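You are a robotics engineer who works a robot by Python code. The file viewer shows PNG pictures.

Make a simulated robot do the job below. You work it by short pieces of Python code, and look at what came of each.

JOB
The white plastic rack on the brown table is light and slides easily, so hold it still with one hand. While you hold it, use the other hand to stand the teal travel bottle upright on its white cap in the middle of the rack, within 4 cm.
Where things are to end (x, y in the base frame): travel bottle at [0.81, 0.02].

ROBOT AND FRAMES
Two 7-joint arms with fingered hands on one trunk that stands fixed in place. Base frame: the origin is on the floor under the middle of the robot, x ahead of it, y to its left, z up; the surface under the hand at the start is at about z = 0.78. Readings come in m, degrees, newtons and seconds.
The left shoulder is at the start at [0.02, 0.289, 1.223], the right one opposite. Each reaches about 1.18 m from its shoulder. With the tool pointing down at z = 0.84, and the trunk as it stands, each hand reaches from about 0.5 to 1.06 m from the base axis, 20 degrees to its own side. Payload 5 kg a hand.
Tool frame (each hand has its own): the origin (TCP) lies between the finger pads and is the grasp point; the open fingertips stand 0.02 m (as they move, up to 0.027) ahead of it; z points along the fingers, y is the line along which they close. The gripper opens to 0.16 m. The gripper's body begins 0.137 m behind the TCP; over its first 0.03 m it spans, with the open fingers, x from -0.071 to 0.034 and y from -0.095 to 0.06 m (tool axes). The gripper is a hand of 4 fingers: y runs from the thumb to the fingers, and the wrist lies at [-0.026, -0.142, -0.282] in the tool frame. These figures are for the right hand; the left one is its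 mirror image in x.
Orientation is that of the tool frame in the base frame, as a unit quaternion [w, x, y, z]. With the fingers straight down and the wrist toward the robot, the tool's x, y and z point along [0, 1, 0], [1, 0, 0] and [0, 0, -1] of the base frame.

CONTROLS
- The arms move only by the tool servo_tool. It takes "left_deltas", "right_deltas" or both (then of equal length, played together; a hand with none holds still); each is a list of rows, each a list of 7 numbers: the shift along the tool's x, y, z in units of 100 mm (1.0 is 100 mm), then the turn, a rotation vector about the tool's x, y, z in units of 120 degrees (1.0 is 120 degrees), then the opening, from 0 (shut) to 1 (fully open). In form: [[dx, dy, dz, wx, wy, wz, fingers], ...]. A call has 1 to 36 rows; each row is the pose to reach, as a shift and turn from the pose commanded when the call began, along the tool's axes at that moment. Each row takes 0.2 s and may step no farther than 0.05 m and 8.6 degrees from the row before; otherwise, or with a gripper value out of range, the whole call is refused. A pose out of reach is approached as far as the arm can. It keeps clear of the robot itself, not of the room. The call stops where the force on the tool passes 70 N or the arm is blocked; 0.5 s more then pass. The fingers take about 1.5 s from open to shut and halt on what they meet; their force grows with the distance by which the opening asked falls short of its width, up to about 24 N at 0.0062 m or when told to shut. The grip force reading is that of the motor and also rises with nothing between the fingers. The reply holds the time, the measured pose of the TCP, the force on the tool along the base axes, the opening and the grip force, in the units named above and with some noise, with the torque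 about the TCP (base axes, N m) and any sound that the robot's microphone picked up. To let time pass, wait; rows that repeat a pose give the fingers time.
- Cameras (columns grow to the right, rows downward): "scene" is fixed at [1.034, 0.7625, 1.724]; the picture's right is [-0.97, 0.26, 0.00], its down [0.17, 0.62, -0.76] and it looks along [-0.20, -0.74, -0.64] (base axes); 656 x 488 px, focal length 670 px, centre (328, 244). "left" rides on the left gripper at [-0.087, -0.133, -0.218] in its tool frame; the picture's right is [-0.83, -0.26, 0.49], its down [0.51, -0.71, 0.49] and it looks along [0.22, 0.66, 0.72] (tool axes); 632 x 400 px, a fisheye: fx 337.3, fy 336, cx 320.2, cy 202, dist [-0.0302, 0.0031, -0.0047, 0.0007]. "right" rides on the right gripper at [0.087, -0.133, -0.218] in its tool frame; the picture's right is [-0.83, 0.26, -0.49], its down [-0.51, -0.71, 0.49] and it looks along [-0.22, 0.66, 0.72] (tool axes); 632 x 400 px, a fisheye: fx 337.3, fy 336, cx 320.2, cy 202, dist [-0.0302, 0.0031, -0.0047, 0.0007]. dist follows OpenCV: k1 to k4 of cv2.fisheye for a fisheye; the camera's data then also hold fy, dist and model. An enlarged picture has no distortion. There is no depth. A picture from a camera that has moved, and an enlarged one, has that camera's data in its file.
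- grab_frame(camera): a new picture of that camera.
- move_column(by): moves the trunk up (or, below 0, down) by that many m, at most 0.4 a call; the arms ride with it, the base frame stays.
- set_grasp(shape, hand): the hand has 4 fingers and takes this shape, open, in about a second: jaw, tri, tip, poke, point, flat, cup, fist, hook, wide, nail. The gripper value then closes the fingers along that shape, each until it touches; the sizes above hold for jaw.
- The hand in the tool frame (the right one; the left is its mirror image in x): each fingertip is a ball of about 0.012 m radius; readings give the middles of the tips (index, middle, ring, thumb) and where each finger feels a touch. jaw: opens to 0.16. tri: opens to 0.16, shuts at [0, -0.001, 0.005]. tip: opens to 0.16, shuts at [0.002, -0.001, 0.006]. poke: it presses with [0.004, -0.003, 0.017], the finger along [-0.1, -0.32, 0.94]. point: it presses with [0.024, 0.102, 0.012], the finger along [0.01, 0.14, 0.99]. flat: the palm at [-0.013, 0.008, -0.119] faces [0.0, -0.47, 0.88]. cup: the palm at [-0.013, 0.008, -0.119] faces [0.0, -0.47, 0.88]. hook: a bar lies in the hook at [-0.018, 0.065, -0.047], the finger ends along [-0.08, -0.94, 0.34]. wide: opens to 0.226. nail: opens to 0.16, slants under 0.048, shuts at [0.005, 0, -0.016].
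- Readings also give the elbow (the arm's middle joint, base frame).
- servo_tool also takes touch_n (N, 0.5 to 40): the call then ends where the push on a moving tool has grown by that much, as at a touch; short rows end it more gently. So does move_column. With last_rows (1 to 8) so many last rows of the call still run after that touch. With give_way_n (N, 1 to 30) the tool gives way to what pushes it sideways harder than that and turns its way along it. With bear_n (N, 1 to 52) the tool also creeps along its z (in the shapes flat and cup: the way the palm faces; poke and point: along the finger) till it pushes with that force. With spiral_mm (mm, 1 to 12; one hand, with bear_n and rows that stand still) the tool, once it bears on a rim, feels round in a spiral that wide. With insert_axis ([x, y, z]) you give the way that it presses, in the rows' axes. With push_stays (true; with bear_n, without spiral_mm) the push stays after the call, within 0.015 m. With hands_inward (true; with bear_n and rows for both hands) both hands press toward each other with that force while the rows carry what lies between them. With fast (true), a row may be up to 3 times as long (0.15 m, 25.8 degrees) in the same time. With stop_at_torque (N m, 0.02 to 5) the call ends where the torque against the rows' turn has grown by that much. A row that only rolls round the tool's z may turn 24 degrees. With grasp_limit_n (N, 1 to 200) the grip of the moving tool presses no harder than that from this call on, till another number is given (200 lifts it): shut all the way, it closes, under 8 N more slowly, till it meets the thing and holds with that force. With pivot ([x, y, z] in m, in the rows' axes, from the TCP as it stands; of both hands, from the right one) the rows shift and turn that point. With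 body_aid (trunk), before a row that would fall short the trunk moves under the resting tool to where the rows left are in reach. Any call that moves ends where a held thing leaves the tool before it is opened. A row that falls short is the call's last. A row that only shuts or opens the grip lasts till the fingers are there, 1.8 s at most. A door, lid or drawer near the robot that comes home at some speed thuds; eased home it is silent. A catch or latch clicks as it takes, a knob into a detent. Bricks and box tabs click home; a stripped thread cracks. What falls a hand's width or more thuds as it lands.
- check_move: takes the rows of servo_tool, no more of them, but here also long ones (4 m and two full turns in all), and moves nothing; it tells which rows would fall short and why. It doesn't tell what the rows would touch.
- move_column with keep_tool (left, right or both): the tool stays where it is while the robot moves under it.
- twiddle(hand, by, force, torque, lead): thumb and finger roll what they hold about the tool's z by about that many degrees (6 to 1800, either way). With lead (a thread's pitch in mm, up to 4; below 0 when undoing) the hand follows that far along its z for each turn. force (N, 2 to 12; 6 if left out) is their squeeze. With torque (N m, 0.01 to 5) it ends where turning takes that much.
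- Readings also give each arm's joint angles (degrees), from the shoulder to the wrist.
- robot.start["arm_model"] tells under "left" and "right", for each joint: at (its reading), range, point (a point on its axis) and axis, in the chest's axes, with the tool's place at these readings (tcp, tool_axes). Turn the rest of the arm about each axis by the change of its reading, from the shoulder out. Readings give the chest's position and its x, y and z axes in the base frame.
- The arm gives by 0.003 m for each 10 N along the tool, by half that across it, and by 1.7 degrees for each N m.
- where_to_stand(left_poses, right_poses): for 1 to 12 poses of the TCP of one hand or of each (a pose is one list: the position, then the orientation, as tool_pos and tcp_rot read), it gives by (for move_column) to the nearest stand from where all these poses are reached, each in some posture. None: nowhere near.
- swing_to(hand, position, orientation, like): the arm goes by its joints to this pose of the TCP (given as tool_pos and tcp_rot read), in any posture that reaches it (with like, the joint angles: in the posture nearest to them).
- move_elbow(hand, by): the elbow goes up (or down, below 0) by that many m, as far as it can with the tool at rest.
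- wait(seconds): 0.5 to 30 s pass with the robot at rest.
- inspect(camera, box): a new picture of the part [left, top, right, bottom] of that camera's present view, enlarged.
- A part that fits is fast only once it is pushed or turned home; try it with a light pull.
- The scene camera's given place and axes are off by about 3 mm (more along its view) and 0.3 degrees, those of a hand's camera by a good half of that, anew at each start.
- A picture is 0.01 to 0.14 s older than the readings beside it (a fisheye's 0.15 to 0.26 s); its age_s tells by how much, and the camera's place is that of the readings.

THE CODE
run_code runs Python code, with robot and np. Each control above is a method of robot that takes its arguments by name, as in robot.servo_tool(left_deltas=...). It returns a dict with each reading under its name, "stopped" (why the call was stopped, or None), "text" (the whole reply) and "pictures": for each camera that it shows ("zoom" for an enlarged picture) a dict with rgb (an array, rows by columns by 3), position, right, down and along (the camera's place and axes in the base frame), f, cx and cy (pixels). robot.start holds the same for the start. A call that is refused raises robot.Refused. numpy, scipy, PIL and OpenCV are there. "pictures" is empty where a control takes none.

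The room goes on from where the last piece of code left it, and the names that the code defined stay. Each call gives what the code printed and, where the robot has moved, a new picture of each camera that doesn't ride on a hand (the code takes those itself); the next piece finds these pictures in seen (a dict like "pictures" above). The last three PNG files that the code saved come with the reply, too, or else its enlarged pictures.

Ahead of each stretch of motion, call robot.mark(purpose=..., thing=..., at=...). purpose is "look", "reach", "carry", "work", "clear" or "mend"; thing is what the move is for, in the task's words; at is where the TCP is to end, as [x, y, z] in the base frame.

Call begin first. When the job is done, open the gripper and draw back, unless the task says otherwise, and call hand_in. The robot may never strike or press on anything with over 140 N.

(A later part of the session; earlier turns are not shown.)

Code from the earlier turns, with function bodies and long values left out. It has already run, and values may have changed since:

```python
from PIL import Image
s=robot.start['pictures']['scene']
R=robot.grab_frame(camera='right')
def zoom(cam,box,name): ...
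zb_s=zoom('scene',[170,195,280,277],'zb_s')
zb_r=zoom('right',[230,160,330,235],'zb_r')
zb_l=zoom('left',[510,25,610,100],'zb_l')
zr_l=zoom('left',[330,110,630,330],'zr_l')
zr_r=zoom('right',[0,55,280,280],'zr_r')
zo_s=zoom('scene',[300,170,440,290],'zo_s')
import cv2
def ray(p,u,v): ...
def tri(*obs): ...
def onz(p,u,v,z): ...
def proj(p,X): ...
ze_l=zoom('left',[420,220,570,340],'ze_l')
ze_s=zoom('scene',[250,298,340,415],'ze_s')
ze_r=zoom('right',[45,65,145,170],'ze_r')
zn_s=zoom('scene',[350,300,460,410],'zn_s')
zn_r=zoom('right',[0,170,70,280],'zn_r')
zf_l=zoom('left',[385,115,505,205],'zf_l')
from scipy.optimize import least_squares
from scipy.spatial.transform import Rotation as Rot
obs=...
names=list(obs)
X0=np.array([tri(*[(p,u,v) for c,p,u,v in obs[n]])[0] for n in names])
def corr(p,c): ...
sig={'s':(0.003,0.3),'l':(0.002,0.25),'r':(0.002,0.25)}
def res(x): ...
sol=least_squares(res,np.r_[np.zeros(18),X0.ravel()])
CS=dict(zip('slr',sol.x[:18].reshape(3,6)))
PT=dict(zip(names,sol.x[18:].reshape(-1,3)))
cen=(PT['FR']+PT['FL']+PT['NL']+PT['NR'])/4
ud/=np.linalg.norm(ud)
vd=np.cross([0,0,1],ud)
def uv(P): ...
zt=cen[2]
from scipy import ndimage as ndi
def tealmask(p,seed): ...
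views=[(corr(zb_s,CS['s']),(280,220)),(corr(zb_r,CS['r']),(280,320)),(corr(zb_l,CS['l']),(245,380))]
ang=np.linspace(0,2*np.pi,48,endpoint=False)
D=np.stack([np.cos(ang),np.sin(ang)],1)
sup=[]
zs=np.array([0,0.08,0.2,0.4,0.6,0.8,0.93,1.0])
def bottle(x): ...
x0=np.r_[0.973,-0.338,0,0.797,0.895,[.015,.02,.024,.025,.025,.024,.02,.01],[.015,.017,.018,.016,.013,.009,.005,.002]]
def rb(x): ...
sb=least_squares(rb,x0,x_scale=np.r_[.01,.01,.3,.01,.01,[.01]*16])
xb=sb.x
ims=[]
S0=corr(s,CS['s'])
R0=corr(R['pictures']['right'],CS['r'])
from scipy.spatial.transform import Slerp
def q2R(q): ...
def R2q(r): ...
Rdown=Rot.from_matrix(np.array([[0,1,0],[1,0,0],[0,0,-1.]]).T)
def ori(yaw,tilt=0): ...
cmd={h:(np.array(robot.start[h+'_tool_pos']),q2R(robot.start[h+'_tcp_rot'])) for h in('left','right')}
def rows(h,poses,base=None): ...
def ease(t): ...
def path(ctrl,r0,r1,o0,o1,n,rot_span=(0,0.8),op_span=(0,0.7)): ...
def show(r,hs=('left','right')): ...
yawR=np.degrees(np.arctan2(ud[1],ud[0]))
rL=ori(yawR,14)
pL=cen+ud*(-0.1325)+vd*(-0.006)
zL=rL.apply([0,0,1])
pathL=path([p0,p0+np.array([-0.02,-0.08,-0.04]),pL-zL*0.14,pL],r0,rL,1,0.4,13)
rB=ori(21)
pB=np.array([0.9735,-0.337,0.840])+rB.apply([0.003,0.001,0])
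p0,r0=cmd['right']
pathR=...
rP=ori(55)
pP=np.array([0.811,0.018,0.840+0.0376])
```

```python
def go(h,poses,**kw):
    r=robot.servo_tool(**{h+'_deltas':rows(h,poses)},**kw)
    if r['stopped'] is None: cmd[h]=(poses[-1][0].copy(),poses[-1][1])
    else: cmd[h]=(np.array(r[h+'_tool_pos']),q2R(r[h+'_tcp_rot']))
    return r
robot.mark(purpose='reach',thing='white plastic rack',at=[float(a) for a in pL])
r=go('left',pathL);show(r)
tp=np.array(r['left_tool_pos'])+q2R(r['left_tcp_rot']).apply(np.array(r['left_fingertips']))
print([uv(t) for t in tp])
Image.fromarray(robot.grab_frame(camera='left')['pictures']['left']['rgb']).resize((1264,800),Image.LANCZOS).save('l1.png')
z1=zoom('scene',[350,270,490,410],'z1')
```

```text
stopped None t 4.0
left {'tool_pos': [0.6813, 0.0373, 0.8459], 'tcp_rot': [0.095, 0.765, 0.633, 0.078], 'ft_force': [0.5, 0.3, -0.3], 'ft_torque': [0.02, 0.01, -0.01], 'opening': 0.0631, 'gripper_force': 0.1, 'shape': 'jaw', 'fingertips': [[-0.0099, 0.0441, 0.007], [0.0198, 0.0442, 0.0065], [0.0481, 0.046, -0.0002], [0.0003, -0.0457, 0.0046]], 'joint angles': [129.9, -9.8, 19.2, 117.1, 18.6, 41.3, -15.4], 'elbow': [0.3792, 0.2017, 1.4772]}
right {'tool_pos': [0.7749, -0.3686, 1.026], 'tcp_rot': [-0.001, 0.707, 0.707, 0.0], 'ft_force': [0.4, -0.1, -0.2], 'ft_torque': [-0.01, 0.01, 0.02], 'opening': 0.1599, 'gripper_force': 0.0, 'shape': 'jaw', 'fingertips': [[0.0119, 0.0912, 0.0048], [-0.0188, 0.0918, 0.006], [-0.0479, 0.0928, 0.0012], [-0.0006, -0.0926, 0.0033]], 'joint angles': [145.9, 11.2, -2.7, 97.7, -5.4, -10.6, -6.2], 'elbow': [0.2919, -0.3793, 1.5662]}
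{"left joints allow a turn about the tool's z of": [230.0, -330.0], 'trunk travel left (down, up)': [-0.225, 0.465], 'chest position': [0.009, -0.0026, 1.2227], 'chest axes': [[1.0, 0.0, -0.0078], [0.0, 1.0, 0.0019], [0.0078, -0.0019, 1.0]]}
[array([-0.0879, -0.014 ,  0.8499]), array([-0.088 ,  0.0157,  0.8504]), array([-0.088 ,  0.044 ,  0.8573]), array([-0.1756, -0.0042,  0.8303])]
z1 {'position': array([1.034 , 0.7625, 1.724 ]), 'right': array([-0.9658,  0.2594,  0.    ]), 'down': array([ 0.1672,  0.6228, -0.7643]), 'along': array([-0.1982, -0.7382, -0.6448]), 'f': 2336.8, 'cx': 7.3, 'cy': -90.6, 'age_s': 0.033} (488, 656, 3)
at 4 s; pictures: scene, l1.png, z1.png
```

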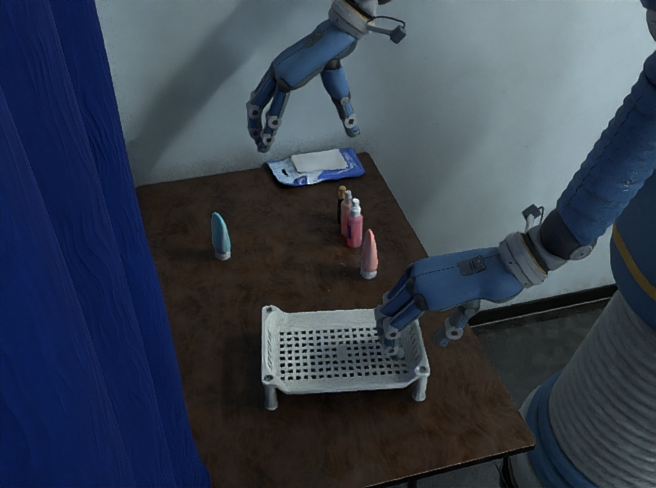

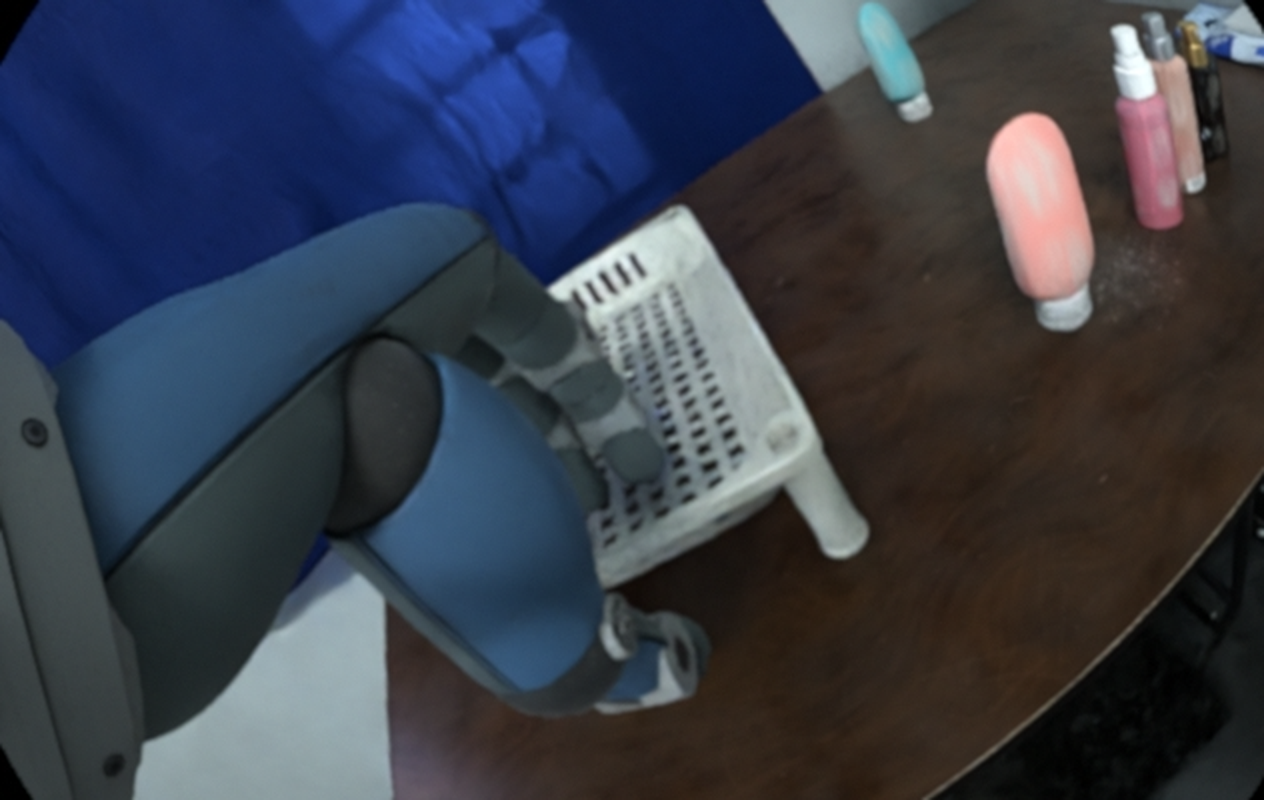

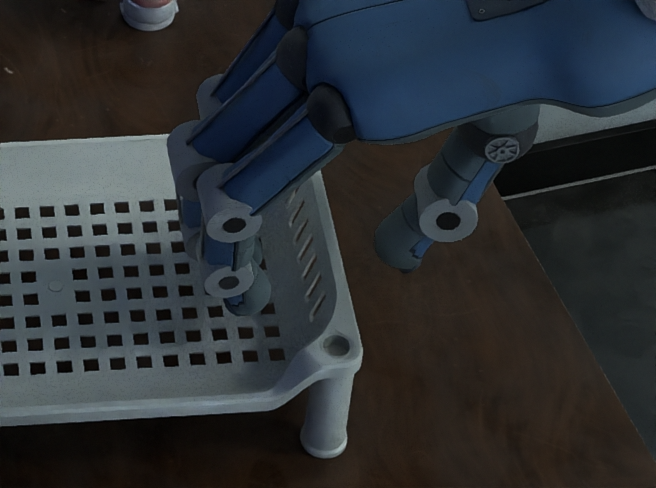

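```python
pL2=pL+np.array([0,0,-0.003])+ud*0.002
robot.mark(purpose='work',thing='white plastic rack (hold it still)',at=[float(a) for a in pL2])
r=go('left',[(pL2,rL,0.3),(pL2,rL,0.0)],grasp_limit_n=8);show(r,['left'])
print(r['text'])
tp=np.array(r['left_tool_pos'])+q2R(r['left_tcp_rot']).apply(np.array(r['left_fingertips']))
print([uv(t) for t in tp])
z2=zoom('scene',[240,280,450,430],'z2')
zl2=zoom('left',[250,170,450,350],'zl2')
```

```text
stopped None t 6.8
left {'tool_pos': [0.6823, 0.0379, 0.8416], 'tcp_rot': [0.093, 0.766, 0.631, 0.079], 'ft_force': [-0.5, -0.3, 0.8], 'ft_torque': [0.01, -0.03, -0.04], 'opening': 0.0061, 'gripper_force': 8.3, 'shape': 'jaw', 'fingertips': [[-0.0097, 0.0116, 0.0058], [0.0193, 0.0122, 0.0063], [0.0486, 0.0094, 0.0004], [0.0006, -0.0192, 0.0033]], 'touch': [[-0.0105, 0.0019, 0.007], [0.0184, 0.001, 0.0075], [0.0484, -0.0017, 0.0025], [0.0, -0.0079, 0.0003]], 'joint angles': [129.5, -9.9, 19.0, 116.8, 18.4, 41.3, -15.4], 'elbow': [0.3783, 0.2002, 1.4769]}
{"left joints allow a turn about the tool's z of": [230.0, -330.0], 'trunk travel left (down, up)': [-0.225, 0.465], 'chest position': [0.0091, -0.0027, 1.2227], 'chest axes': [[1.0, 0.0, -0.0079], [0.0, 1.0, 0.0019], [0.0079, -0.0019, 1.0]]}
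time: 6.8
left_tool_pos: [0.6823, 0.0379, 0.8416]
left_tcp_rot: [0.093, 0.766, 0.631, 0.079]
left_ft_force: [-0.5, -0.3, 0.8]
left_ft_torque: [0.01, -0.03, -0.04]
left_opening: 0.0061
left_gripper_force: 8.3
left_shape: jaw
left_fingertips: [[-0.0097, 0.0116, 0.0058], [0.0193, 0.0122, 0.0063], [0.0486, 0.0094, 0.0004], [0.0006, -0.0192, 0.0033]]
left_touch: [[-0.0105, 0.0019, 0.007], [0.0184, 0.001, 0.0075], [0.0484, -0.0017, 0.0025], [0.0, -0.0079, 0.0003]]
left_joint angles: [129.5, -9.9, 19.0, 116.8, 18.4, 41.3, -15.4]
left_elbow: [0.3783, 0.2002, 1.4769]
right_tool_pos: [0.775, -0.3687, 1.0259]
right_tcp_rot: [-0.001, 0.707, 0.707, 0.0]
right_ft_force: [1.1, 0.4, 0.0]
right_ft_torque: [-0.01, 0.03, -0.01]
right_opening: 0.1599
right_gripper_force: 0.0
right_shape: jaw
right_fingertips: [[0.0119, 0.0912, 0.0048], [-0.0188, 0.0918, 0.006], [-0.0479, 0.0928, 0.0012], [-0.0006, -0.0926, 0.0033]]
right_joint angles: [145.9, 11.2, -2.7, 97.7, -5.4, -10.6, -6.2]
right_elbow: [0.2919, -0.3793, 1.5662]
left joints allow a turn about the tool's z of: [230.0, -330.0]
trunk travel left (down, up): [-0.225, 0.465]
chest position: [0.0091, -0.0027, 1.2227]
chest axes: [[1.0, 0.0, -0.0079], [0.0, 1.0, 0.0019], [0.0079, -0.0019, 1.0]]
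[array([-0.1189, -0.0132,  0.8387]), array([-0.1182,  0.0158,  0.8385]), array([-0.1223,  0.0451,  0.8437]), array([-0.1494, -0.0029,  0.8337])]
z2 {'position': array([1.034 , 0.7625, 1.724 ]), 'right': array([-0.9658,  0.2594,  0.    ]), 'down': array([ 0.1672,  0.6228, -0.7643]), 'along': array([-0.1982, -0.7382, -0.6448]), 'f': 2094.2, 'cx': 274.9, 'cy': -102.7, 'age_s': 0.021} (488, 656, 3)
zl2 {'position': array([ 0.4877, -0.0137,  1.0213]), 'right': array([-0.2897, -0.7938, -0.5348]), 'down': array([-0.4625,  0.6053, -0.6478]), 'along': array([ 0.838 ,  0.0596, -0.5426]), 'f': 943.7, 'cx': 215.3, 'cy': 125.0, 'age_s': 0.212} (632, 632, 3)
at 7 s; pictures: scene, z2.png, zl2.png
```

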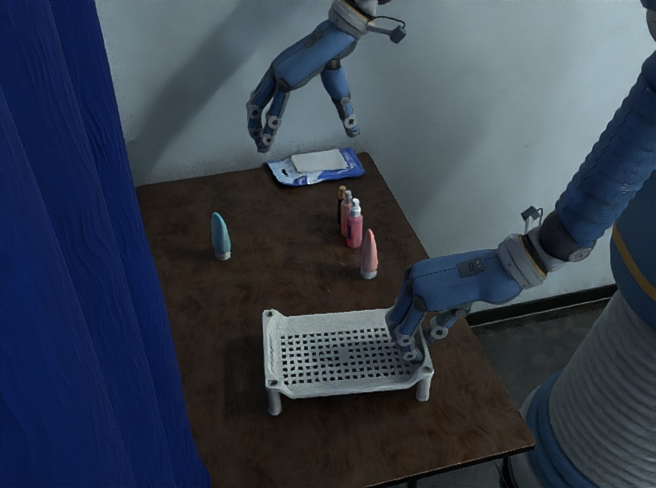

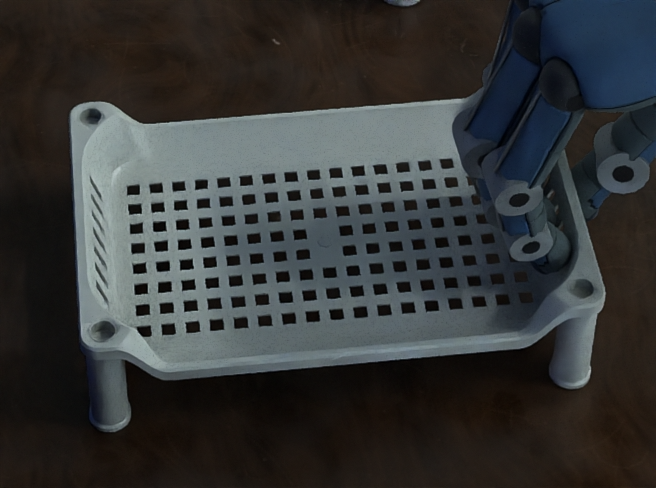

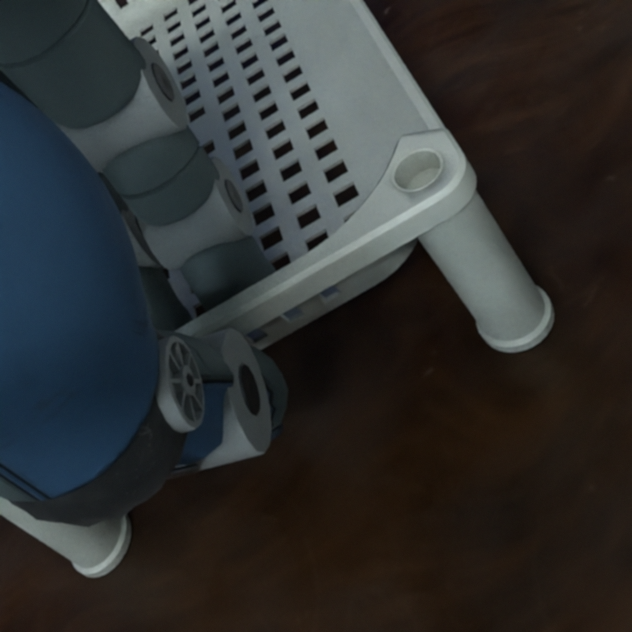

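```python
z2c=corr(z2,CS['s']);zl2c=zl2
for n,(u,v) in dict(FR=(91,116),FL=(101,329),NL=(581,289)).items():print(n,onz(z2c,u,v,zt),PT[n].round(4))
print('C',onz(z2c,324,242,0.8166))
print('feet',onz(z2c,110,417,.781),onz(z2c,570,375,.781))
print('NR',onz(zl2,418,171,zt),'foot',onz(zl2,515,320,.781))
zl3=zoom('left',[270,90,430,250],'zl3')
zr3=zoom('right',[0,55,200,280],'zr3')
```

```text
FR [ 0.9224 -0.0731  0.8533] [ 0.9211 -0.0837  0.8532]
FL [0.9471 0.0778 0.8533] [0.9512 0.0676 0.8533]
NL [0.6975 0.1183 0.8533] [0.7031 0.1161 0.8533]
C [0.8103 0.0221 0.8166]
feet [0.9468 0.0804 0.781 ] [0.6973 0.1195 0.781 ]
NR [ 0.6714 -0.0336  0.8533] foot [ 0.6724 -0.0328  0.781 ]
zl3 {'position': array([ 0.4877, -0.0137,  1.0213]), 'right': array([-0.2897, -0.7938, -0.5348]), 'down': array([-0.4625,  0.6053, -0.6478]), 'along': array([ 0.838 ,  0.0596, -0.5426]), 'f': 1234.4, 'cx': 194.0, 'cy': 447.1, 'age_s': 0.212} (632, 632, 3)
zr3 {'position': array([ 0.6435, -0.2844,  1.2462]), 'right': array([ 0.2586, -0.8363,  0.4836]), 'down': array([-0.7107, -0.5037, -0.4911]), 'along': array([ 0.6542, -0.2167, -0.7246]), 'f': 468.3, 'cx': 807.5, 'cy': 413.5, 'age_s': 0.193} (632, 632, 3)
at 7 s; pictures: zl3.png, zr3.png
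```

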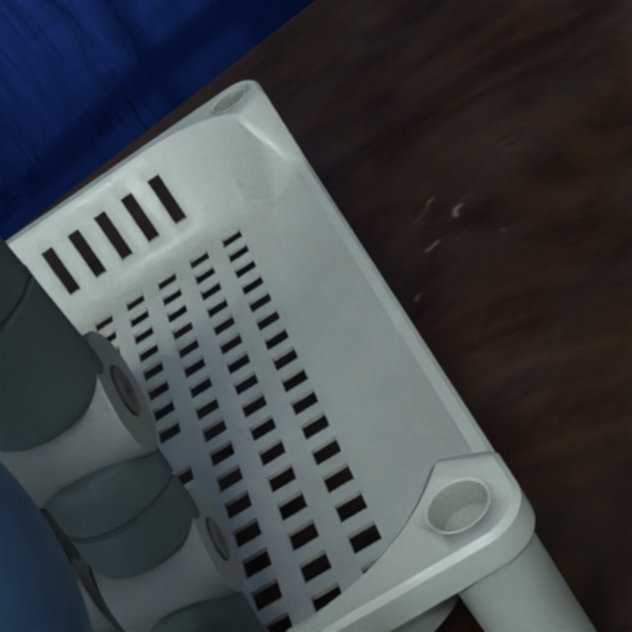

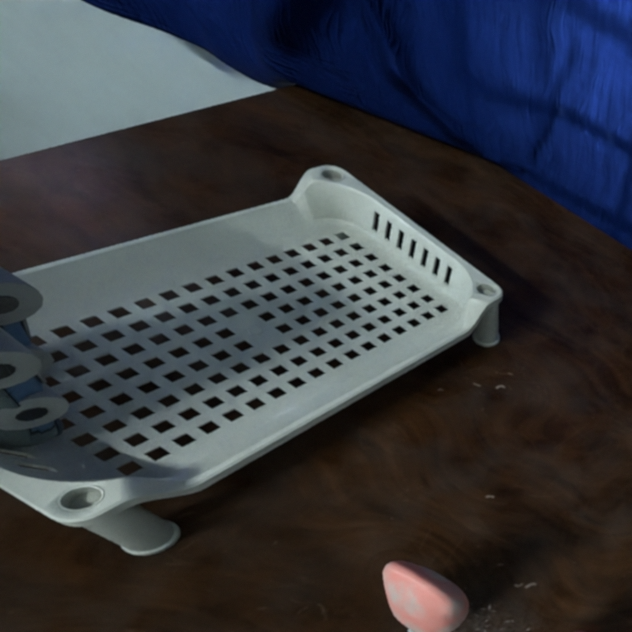

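```python
robot.mark(purpose='reach',thing='teal travel bottle',at=[float(a) for a in pB])
r=go('right',pathR);show(r)
tp=np.array(r['right_tool_pos'])+q2R(r['right_tcp_rot']).apply(np.array(r['right_fingertips']))
print(rB.inv().apply(tp-[0.9735,-0.337,0.84]).round(4))
z3=zoom('scene',[160,160,320,280],'z3')
zr4=zoom('right',[230,150,420,340],'zr4')
zl4=zoom('left',[390,0,510,90],'zl4')
```

```text
stopped None t 11.2
left {'tool_pos': [0.6818, 0.0374, 0.8421], 'tcp_rot': [0.094, 0.766, 0.631, 0.078], 'ft_force': [-0.5, 0.3, -0.4], 'ft_torque': [-0.03, -0.03, 0.03], 'opening': 0.0052, 'gripper_force': 8.2, 'shape': 'jaw', 'fingertips': [[-0.011, 0.0111, 0.0049], [0.0193, 0.0122, 0.0063], [0.0493, 0.0088, 0.0006], [0.0004, -0.0186, 0.0059]], 'touch': [[-0.0113, 0.0022, 0.0066], [0.0193, 0.001, 0.0065], [0.048, -0.0006, 0.0007], [-0.0006, -0.0082, 0.0023]], 'joint angles': [129.7, -9.9, 19.1, 117.1, 18.5, 41.5, -15.4], 'elbow': [0.3763, 0.1985, 1.4805]}
right {'tool_pos': [0.9732, -0.3325, 0.8426], 'tcp_rot': [-0.001, 0.566, 0.824, -0.001], 'ft_force': [0.7, -0.3, -0.6], 'ft_torque': [-0.05, 0.0, -0.02], 'opening': 0.0762, 'gripper_force': 0.1, 'shape': 'jaw', 'fingertips': [[0.0104, 0.0513, 0.0058], [-0.0193, 0.0507, 0.0062], [-0.0478, 0.0521, -0.0007], [0.0003, -0.0516, 0.0048]], 'joint angles': [101.5, 16.4, 23.7, 40.0, -7.4, -31.3, -34.4], 'elbow': [0.45, -0.4023, 1.2782]}
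{"right joints allow a turn about the tool's z of": [80.0, -10.0], 'trunk travel left (down, up)': [-0.225, 0.465], 'chest position': [0.0114, -0.0021, 1.2224], 'chest axes': [[1.0, 0.0, -0.0093], [0.0, 1.0, 0.0019], [0.0093, -0.0019, 1.0]]}
[[ 0.0147  0.0526  0.0033]
 [-0.015   0.052   0.0038]
 [-0.0435  0.0535 -0.0031]
 [ 0.0046 -0.0503  0.0021]]
z3 {'position': array([1.034 , 0.7625, 1.724 ]), 'right': array([-0.9658,  0.2594,  0.    ]), 'down': array([ 0.1672,  0.6228, -0.7643]), 'along': array([-0.1982, -0.7382, -0.6448]), 'f': 2726.2, 'cx': 685.9, 'cy': 341.6, 'age_s': 0.029} (488, 656, 3)
zr4 {'position': array([ 0.8179, -0.3005,  1.0608]), 'right': array([ 0.5409, -0.6863,  0.4862]), 'down': array([-0.4815, -0.7267, -0.49  ]), 'along': array([ 0.6896,  0.031 , -0.7236]), 'f': 1018.4, 'cx': 298.8, 'cy': 166.8, 'age_s': 0.201} (632, 632, 3)
zl4 {'position': array([ 0.4867, -0.0134,  1.0227]), 'right': array([-0.2889, -0.793 , -0.5362]), 'down': array([-0.4606,  0.6062, -0.6483]), 'along': array([ 0.8393,  0.0597, -0.5405]), 'f': 1159.5, 'cx': -254.6, 'cy': 994.2, 'age_s': 0.187} (632, 632, 3)
at 11 s; pictures: scene, z3.png, zr4.png, zl4.png
```

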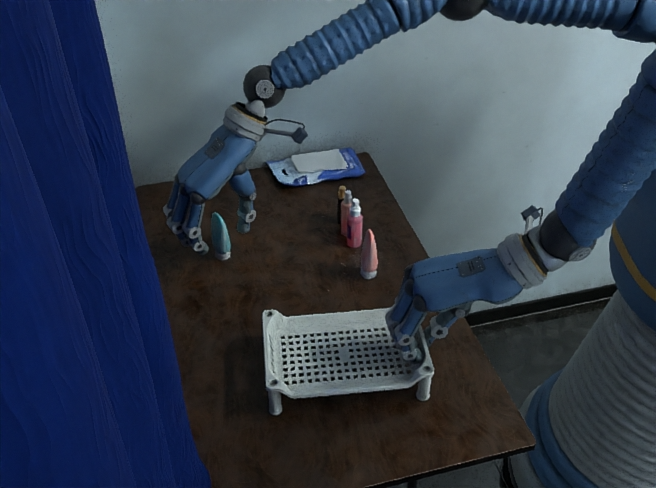

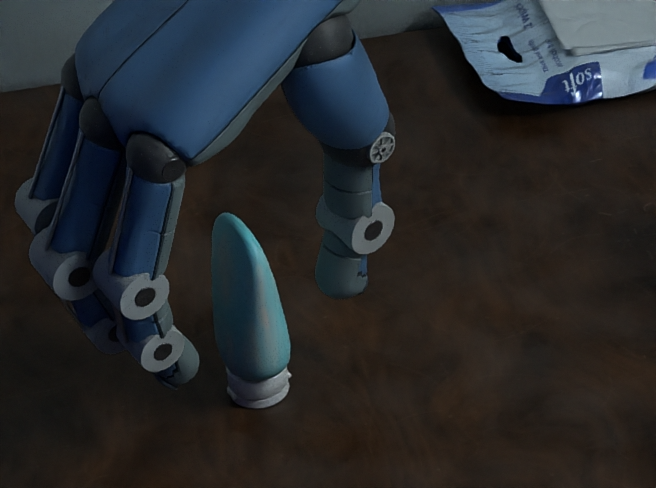

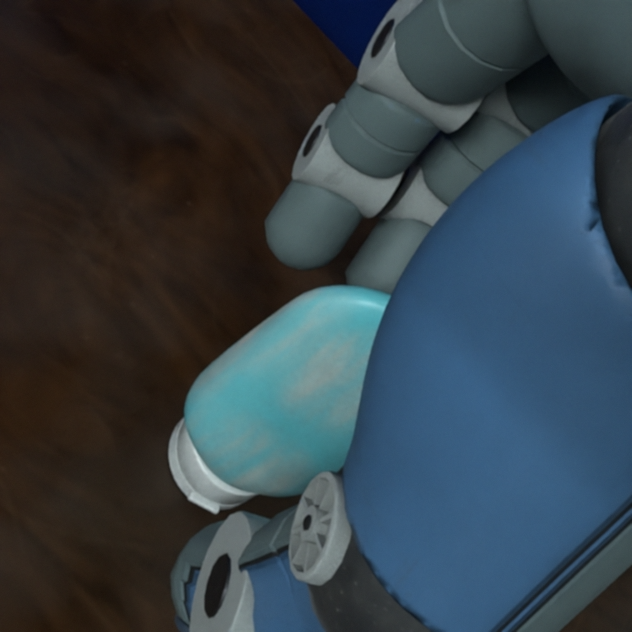

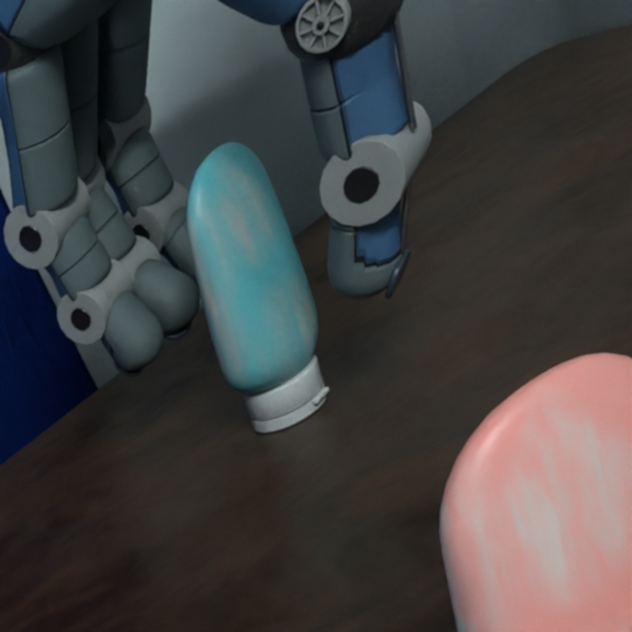

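```python
ims=[]
for p in (corr(z3,CS['s']),zr4,zl4):
    im=p['rgb'].copy()
    for u,v in proj(p,bottle(xb)):cv2.circle(im,(int(u),int(v)),1,(255,0,0),-1)
    for t in tp:
        u,v=proj(p,t)[0];cv2.circle(im,(int(u),int(v)),int(0.012*p['f']/((t-p['position'])@p['along'])),(255,255,0),1)
    ims.append(im[:488] if im.shape[0]==488 else im[60:548])
Image.fromarray(np.concatenate(ims,1)).save('fit.png')
```

```text
at 11 s; pictures: fit.png
```

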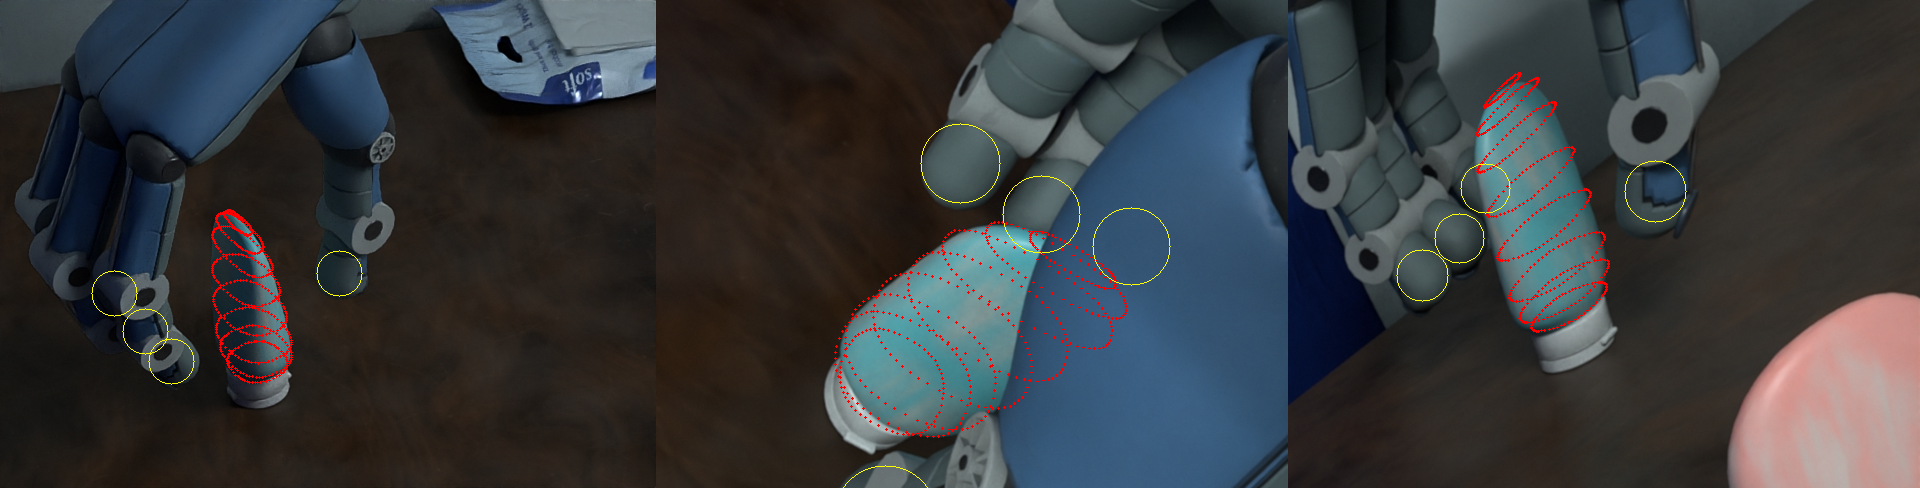

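```python
pB2=pB+np.array([0,0,-0.002])+rB.apply([0,-0.0007,0])
robot.mark(purpose='reach',thing='teal travel bottle',at=[float(a) for a in pB2])
r=go('right',[(pB2,rB,0.36),(pB2,rB,0.0)],grasp_limit_n=7.5);show(r)
rg=r
def overlay(ps,P,name):
    ims=[]
    for p in ps:
        im=p['rgb'].copy()
        for u,v in proj(p,P):cv2.circle(im,(int(u),int(v)),1,(255,0,0),-1)
        ims.append(im[:488] if im.shape[0]==488 else im[60:548])
    Image.fromarray(np.concatenate(ims,1)).save(name)
z5=robot.inspect(camera='scene',box=[160,160,320,280])['pictures']['zoom']
zr5=zoom('right',[230,150,420,340],'zr5')
zl5=zoom('left',[390,0,510,90],'zl5')
overlay([corr(z5,CS['s']),zr5,zl5],bottle(xb),'fit.png')
```

```text
stopped None t 14.0
left {'tool_pos': [0.6819, 0.0363, 0.8431], 'tcp_rot': [0.094, 0.766, 0.631, 0.078], 'ft_force': [0.2, -1.0, 0.1], 'ft_torque': [0.05, -0.03, -0.04], 'opening': 0.0052, 'gripper_force': 8.0, 'shape': 'jaw', 'fingertips': [[-0.011, 0.0111, 0.0049], [0.0193, 0.0122, 0.0063], [0.0493, 0.0088, 0.0006], [0.0004, -0.0186, 0.0059]], 'touch': [[-0.0113, 0.0024, 0.0071], [0.0198, 0.0009, 0.0075], [0.048, -0.0011, 0.0022], [0.0003, -0.0084, 0.0024]], 'joint angles': [129.7, -9.9, 19.1, 117.1, 18.5, 41.5, -15.4], 'elbow': [0.3763, 0.1985, 1.4805]}
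right {'tool_pos': [0.9718, -0.3329, 0.839], 'tcp_rot': [-0.001, 0.566, 0.824, -0.001], 'ft_force': [0.2, 0.0, -0.7], 'ft_torque': [-0.02, 0.0, -0.01], 'opening': 0.0202, 'gripper_force': 7.5, 'shape': 'jaw', 'fingertips': [[0.0106, 0.0227, 0.0076], [-0.02, 0.0219, 0.0077], [-0.0474, 0.0171, 0.0], [-0.0005, -0.0256, 0.0045]], 'touch': [[0.007, 0.014, 0.0084], [-0.0166, 0.0123, 0.0077], None, [-0.0001, -0.0143, 0.0057]], 'joint angles': [101.4, 16.5, 23.7, 40.0, -7.4, -31.3, -34.6], 'elbow': [0.4524, -0.4016, 1.2791]}
{"right joints allow a turn about the tool's z of": [80.0, -10.0], 'trunk travel left (down, up)': [-0.225, 0.465], 'chest position': [0.0113, -0.0021, 1.2224], 'chest axes': [[1.0, 0.0, -0.0093], [0.0, 1.0, 0.002], [0.0093, -0.002, 1.0]]}
zr5 {'position': array([ 0.8178, -0.3006,  1.0589]), 'right': array([ 0.5411, -0.6861,  0.4863]), 'down': array([-0.4814, -0.7268, -0.4898]), 'along': array([ 0.6895,  0.031 , -0.7236]), 'f': 1018.4, 'cx': 298.8, 'cy': 166.8, 'age_s': 0.189} (632, 632, 3)
zl5 {'position': array([ 0.4867, -0.0135,  1.0227]), 'right': array([-0.2889, -0.793 , -0.5364]), 'down': array([-0.4605,  0.6063, -0.6483]), 'along': array([ 0.8393,  0.0598, -0.5404]), 'f': 1159.5, 'cx': -254.6, 'cy': 994.2, 'age_s': 0.208} (632, 632, 3)
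at 14 s; pictures: scene, zr5.png, zl5.png, fit.png
```

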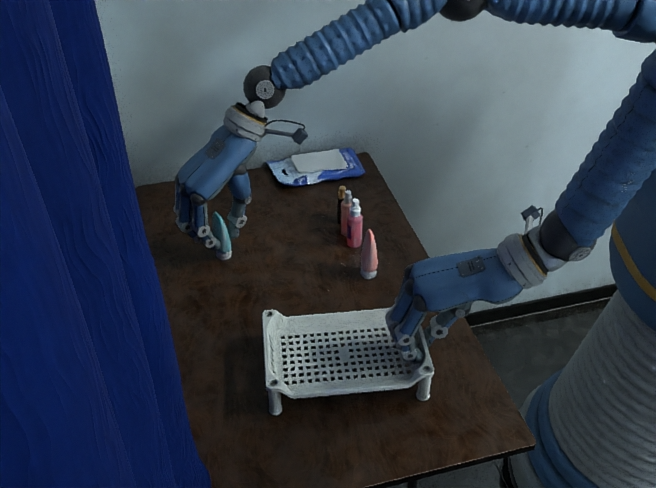

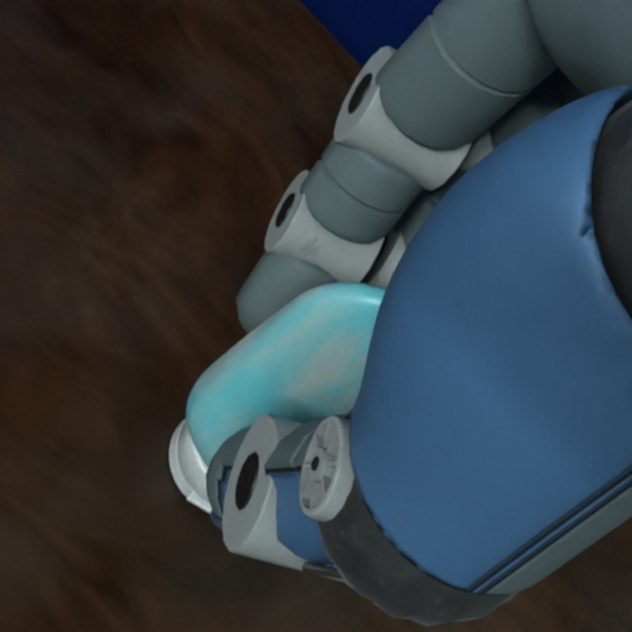

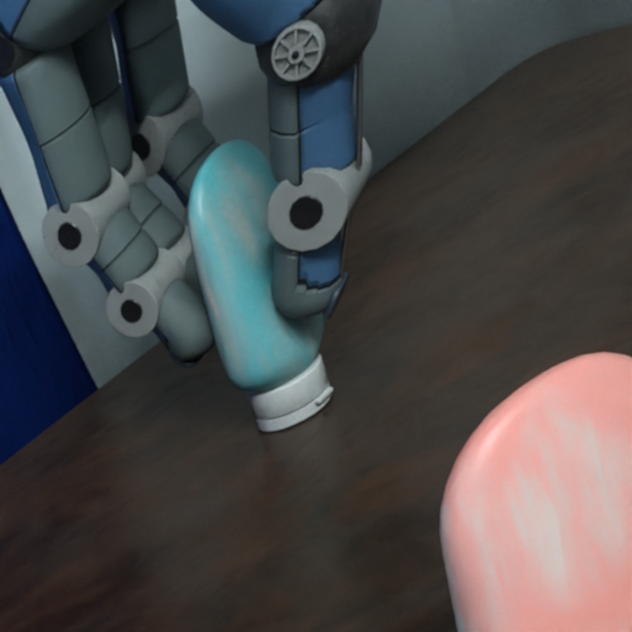

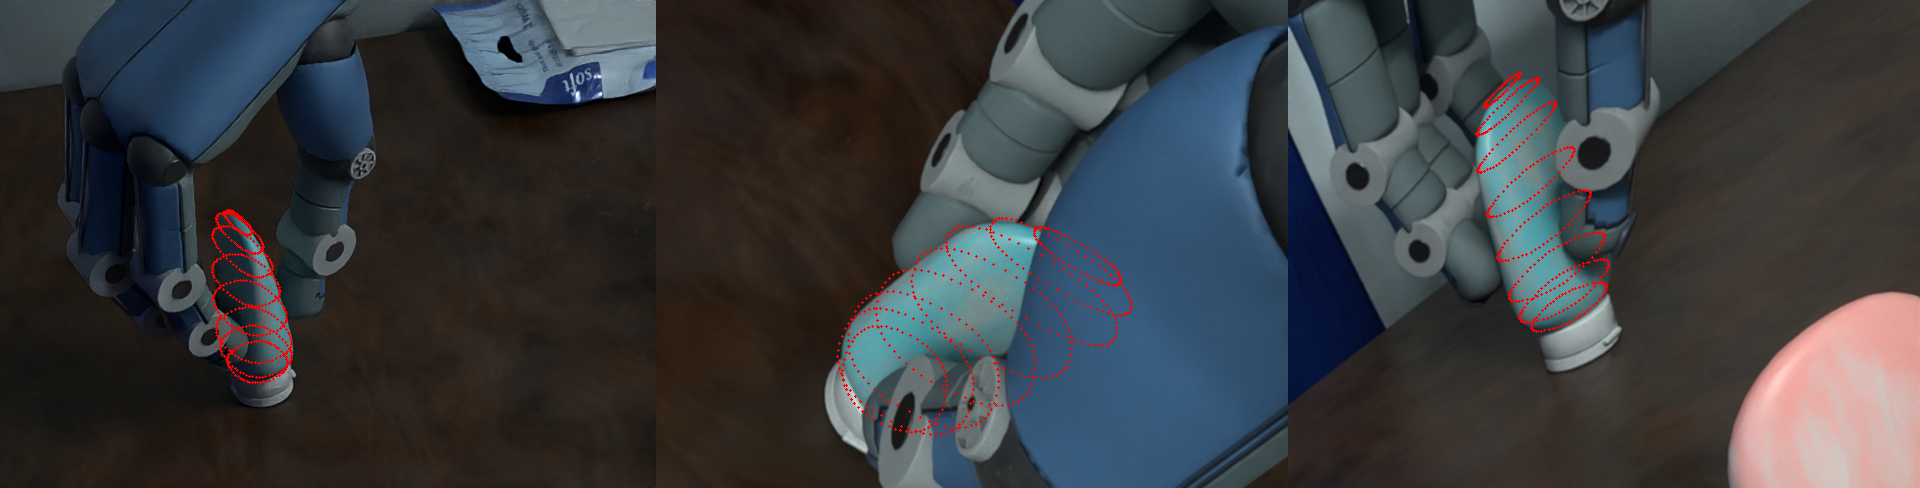

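```python
offB=np.array([-0.0035,-0.001,0.060])
rP=ori(55)
pP=np.array([0.8103,0.0215,0.8166])-rP.apply(offB);print(pP)
pA=pP+[0,0,0.014]
p0,r0=cmd['right']
pathC=path([p0,p0+[0,0,0.16],(p0+pA)/2+[0.0,0,0.12],pA+[0,0,0.17],pA],r0,rP,0,0,22,rot_span=(0.2,0.8))
for p,r_,o in pathC:print(p.round(3),round(np.degrees((r_*Rdown.inv()).as_rotvec()[2]),1))
print(robot.check_move(right_deltas=rows('right',pathC+[(pP,rP,0)]))['text'])
```

```text
[0.80800654 0.02432667 0.8766    ]
[ 0.973 -0.334  0.841] 21.0
[ 0.973 -0.334  0.85 ] 21.0
[ 0.972 -0.332  0.865] 21.0
[ 0.97  -0.327  0.884] 21.0
[ 0.965 -0.318  0.905] 21.2
[ 0.958 -0.302  0.926] 22.4
[ 0.948 -0.281  0.945] 24.4
[ 0.936 -0.255  0.961] 27.2
[ 0.923 -0.225  0.974] 30.5
[ 0.908 -0.194  0.983] 34.2
[ 0.893 -0.162  0.991] 38.0
[ 0.878 -0.129  0.995] 41.8
[ 0.863 -0.096  0.997] 45.5
[ 0.849 -0.065  0.995] 48.8
[ 0.836 -0.036  0.988] 51.6
[ 0.824 -0.011  0.976] 53.6
[0.816 0.007 0.957] 54.8
[0.811 0.018 0.936] 55.0
[0.809 0.022 0.918] 55.0
[0.808 0.024 0.903] 55.0
[0.808 0.024 0.894] 55.0
[0.808 0.024 0.891] 55.0
every row is in reach
right fingertips at the last pose, as now bent (base frame): [[0.812, 0.05, 0.871], [0.836, 0.032, 0.871], [0.856, 0.012, 0.878], [0.793, 0.005, 0.873]]
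at 14 s; pictures: scene
```

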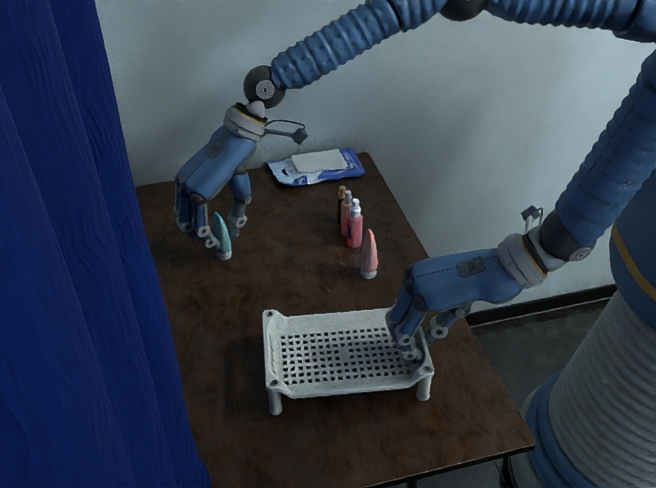

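```python
robot.mark(purpose='carry',thing='teal travel bottle',at=[float(a) for a in pP])
r=go('right',pathC);show(r)
rc=r
z6=zoom('scene',[270,270,430,400],'z6')
zr6=zoom('right',[230,150,420,340],'zr6')
zl6=zoom('left',[220,100,400,280],'zl6')
def carried(P,ra,rb_):
    return np.array(rb_['right_tool_pos'])+(q2R(rb_['right_tcp_rot'])*q2R(ra['right_tcp_rot']).inv()).apply(P-np.array(ra['right_tool_pos']))
overlay([corr(z6,CS['s']),zr6,zl6],carried(bottle(xb),rg,rc),'fit.png')
```

```text
stopped None t 19.7
left {'tool_pos': [0.6814, 0.0387, 0.8438], 'tcp_rot': [0.094, 0.766, 0.631, 0.078], 'ft_force': [0.4, -0.5, -0.3], 'ft_torque': [0.05, -0.03, -0.02], 'opening': 0.0052, 'gripper_force': 7.6, 'shape': 'jaw', 'fingertips': [[-0.011, 0.0111, 0.0049], [0.0192, 0.0126, 0.0046], [0.0493, 0.0088, 0.0006], [0.0004, -0.0186, 0.0059]], 'touch': [[-0.0113, 0.0017, 0.0074], [0.019, 0.0014, 0.0068], [0.0483, -0.0013, 0.0006], [0.0, -0.0089, 0.002]], 'joint angles': [129.7, -10.1, 19.1, 117.0, 18.7, 41.4, -15.4], 'elbow': [0.3799, 0.2004, 1.4764]}
right {'tool_pos': [0.8065, 0.0253, 0.8923], 'tcp_rot': [0.0, 0.3, 0.954, -0.001], 'ft_force': [-0.4, -0.3, -0.7], 'ft_torque': [-0.01, 0.0, -0.02], 'opening': 0.0203, 'gripper_force': 7.5, 'shape': 'jaw', 'fingertips': [[0.0114, 0.0229, 0.0068], [-0.0185, 0.0207, 0.0062], [-0.0478, 0.0158, -0.0003], [0.0012, -0.0267, 0.0051]], 'touch': [[0.0076, 0.0125, 0.0081], [-0.0173, 0.0115, 0.0066], None, [-0.0006, -0.0153, 0.0058]], 'joint angles': [115.4, 4.1, 33.4, 71.0, -10.5, -22.8, -41.6], 'elbow': [0.4342, -0.301, 1.3883]}
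{"right joints allow a turn about the tool's z of": [40.0, -40.0], 'trunk travel left (down, up)': [-0.225, 0.465], 'chest position': [0.0114, 0.0005, 1.2225], 'chest axes': [[1.0, 0.0, -0.0088], [0.0, 1.0, 0.0002], [0.0088, -0.0002, 1.0]]}
z6 {'position': array([1.034 , 0.7625, 1.724 ]), 'right': array([-0.9658,  0.2594,  0.    ]), 'down': array([ 0.1672,  0.6228, -0.7643]), 'along': array([-0.1982, -0.7382, -0.6448]), 'f': 2516.5, 'cx': 245.4, 'cy': -97.6, 'age_s': 0.024} (488, 656, 3)
zr6 {'position': array([ 0.6591, -0.0339,  1.1113]), 'right': array([ 0.8319, -0.2673,  0.4862]), 'down': array([ 0.0055, -0.8722, -0.489 ]), 'along': array([ 0.5549,  0.4095, -0.7242]), 'f': 1018.4, 'cx': 298.8, 'cy': 166.8, 'age_s': 0.196} (632, 632, 3)
zl6 {'position': array([ 0.4861, -0.0125,  1.0224]), 'right': array([-0.2897, -0.7941, -0.5343]), 'down': array([-0.4625,  0.6049, -0.6483]), 'along': array([ 0.8379,  0.0593, -0.5426]), 'f': 1108.6, 'cx': 353.5, 'cy': 360.4, 'age_s': 0.182} (632, 632, 3)
at 20 s; pictures: scene, zr6.png, zl6.png, fit.png
```

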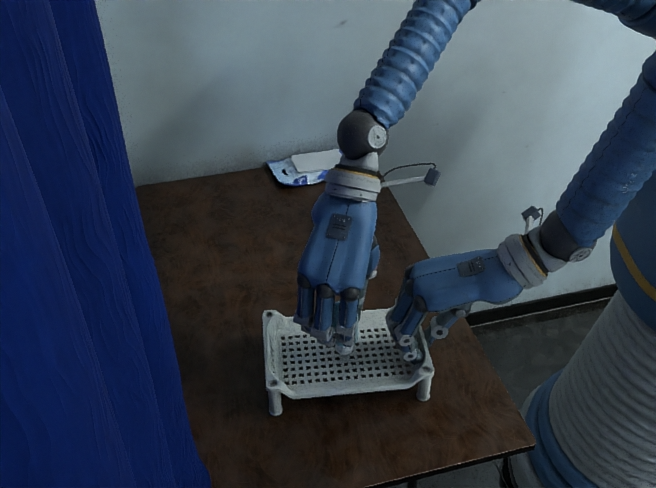

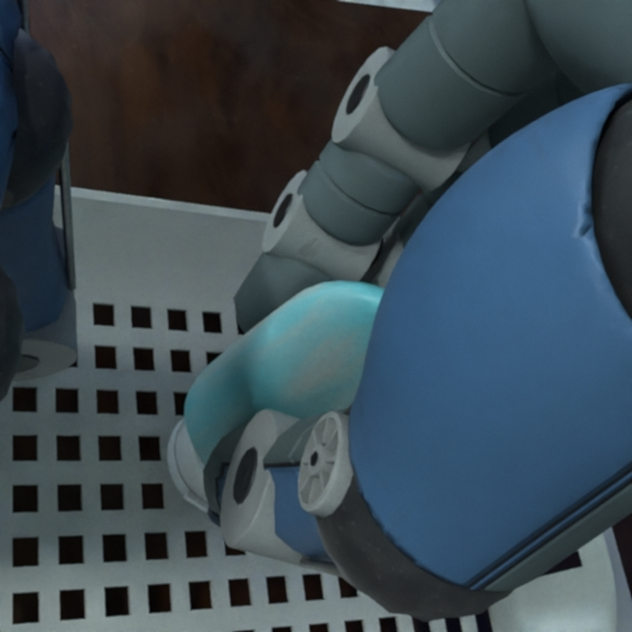

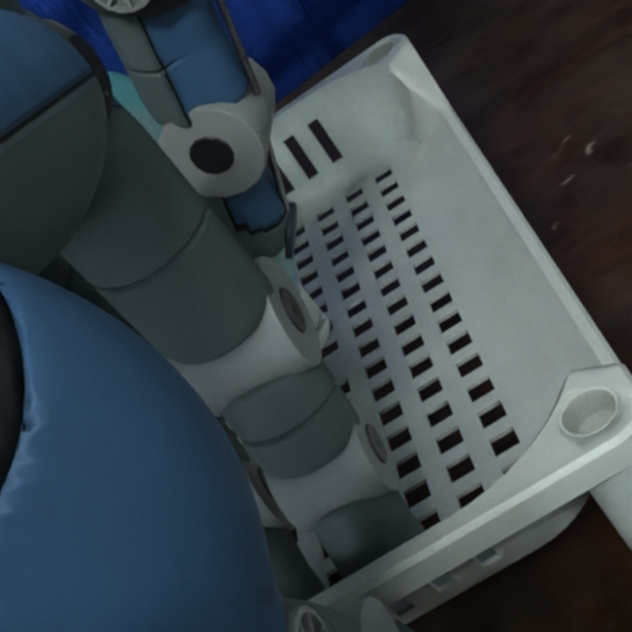

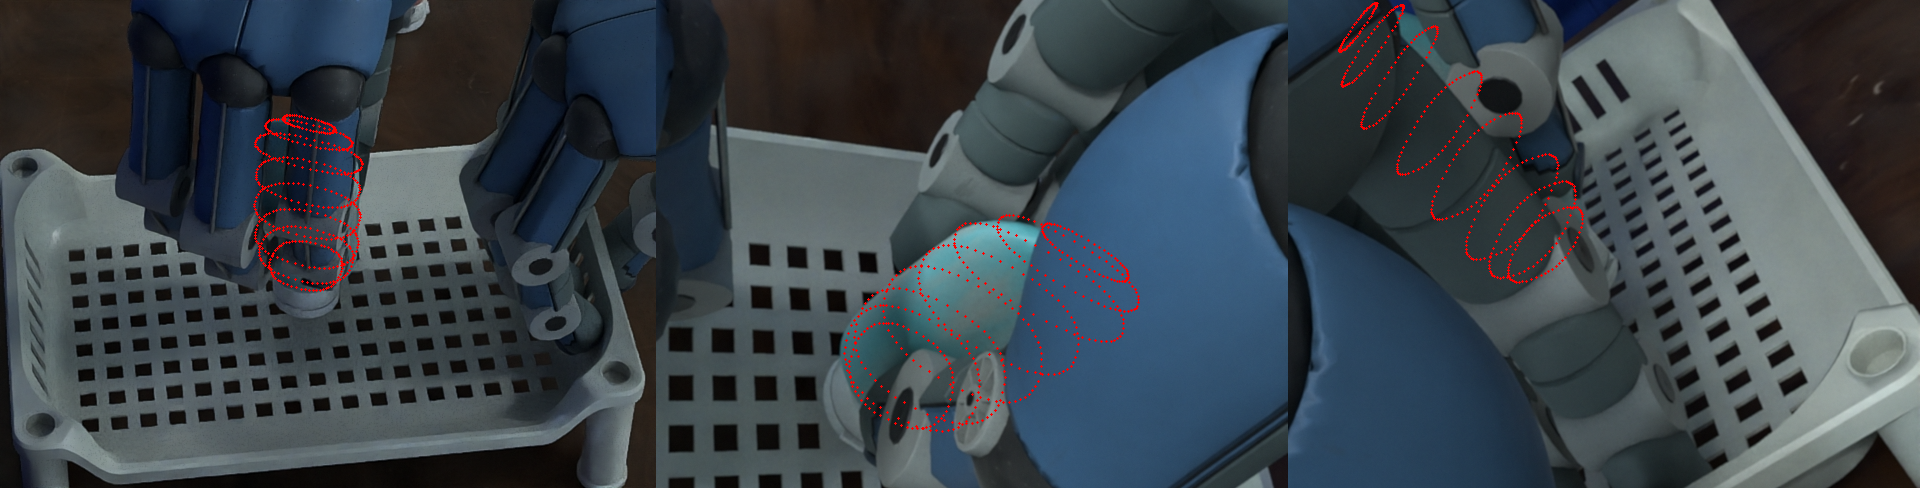

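```python
p0,r0=cmd['right']
sh=np.array([0.0012,-0.001,0])
dz=[0.004,0.008,0.011,0.013,0.015,0.0165,0.018,0.0195]
r=go('right',[(p0+sh*min(1,(i+1)/2)-[0,0,d],rP,0) for i,d in enumerate(dz)],touch_n=2.5);show(r)
rd=r
z7=zoom('scene',[270,270,430,400],'z7')
zr7=zoom('right',[230,150,420,340],'zr7')
```

```text
stopped stopped in row 8 (right hand): the force on the tool changed by as much as was asked; the commanded pose now lies on the row's line, as far along as the tool got t 22.0
left {'tool_pos': [0.6814, 0.0387, 0.8437], 'tcp_rot': [0.094, 0.766, 0.631, 0.078], 'ft_force': [-0.1, -0.1, 1.0], 'ft_torque': [0.02, -0.03, -0.04], 'opening': 0.0051, 'gripper_force': 8.4, 'shape': 'jaw', 'fingertips': [[-0.011, 0.0111, 0.0049], [0.0192, 0.0126, 0.0046], [0.0493, 0.0088, 0.0006], [0.0004, -0.0186, 0.0059]], 'touch': [[-0.0108, 0.0018, 0.0074], [0.0187, 0.0013, 0.0067], [0.0479, -0.0009, 0.0021], [0.0, -0.0079, 0.0021]], 'joint angles': [129.7, -10.1, 19.1, 117.0, 18.7, 41.4, -15.4], 'elbow': [0.3799, 0.2004, 1.4764]}
right {'tool_pos': [0.8086, 0.024, 0.8768], 'tcp_rot': [0.0, 0.3, 0.954, -0.001], 'ft_force': [-0.9, -0.6, 0.5], 'ft_torque': [0.04, -0.01, 0.01], 'opening': 0.0202, 'gripper_force': 7.4, 'shape': 'jaw', 'fingertips': [[0.0114, 0.0229, 0.0068], [-0.0185, 0.0207, 0.0062], [-0.0478, 0.0158, -0.0003], [0.0012, -0.0267, 0.0051]], 'touch': [[0.0088, 0.0135, 0.0082], [-0.0159, 0.0113, 0.0069], None, [-0.0017, -0.0153, 0.0053]], 'joint angles': [113.9, 4.0, 33.5, 70.2, -10.7, -22.2, -42.1], 'elbow': [0.4416, -0.301, 1.3783]}
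{"right joints allow a turn about the tool's z of": [40.0, -40.0], 'trunk travel left (down, up)': [-0.225, 0.465], 'chest position': [0.0113, 0.0005, 1.2225], 'chest axes': [[1.0, 0.0, -0.0087], [0.0, 1.0, 0.0002], [0.0087, -0.0002, 1.0]], 'stopped in row 8 (right hand)': "the force on the tool changed by as much as was asked; the commanded pose now lies on the row's line, as far along as the tool got"}
z7 {'position': array([1.034 , 0.7625, 1.724 ]), 'right': array([-0.9658,  0.2594,  0.    ]), 'down': array([ 0.1672,  0.6228, -0.7643]), 'along': array([-0.1982, -0.7382, -0.6448]), 'f': 2516.5, 'cx': 245.4, 'cy': -97.6, 'age_s': 0.037} (488, 656, 3)
zr7 {'position': array([ 0.6607, -0.0343,  1.0954]), 'right': array([ 0.8327, -0.2664,  0.4856]), 'down': array([ 0.0075, -0.8713, -0.4907]), 'along': array([ 0.5537,  0.4122, -0.7235]), 'f': 1018.4, 'cx': 298.8, 'cy': 166.8, 'age_s': 0.208} (632, 632, 3)
at 22 s; pictures: scene, z7.png, zr7.png
```

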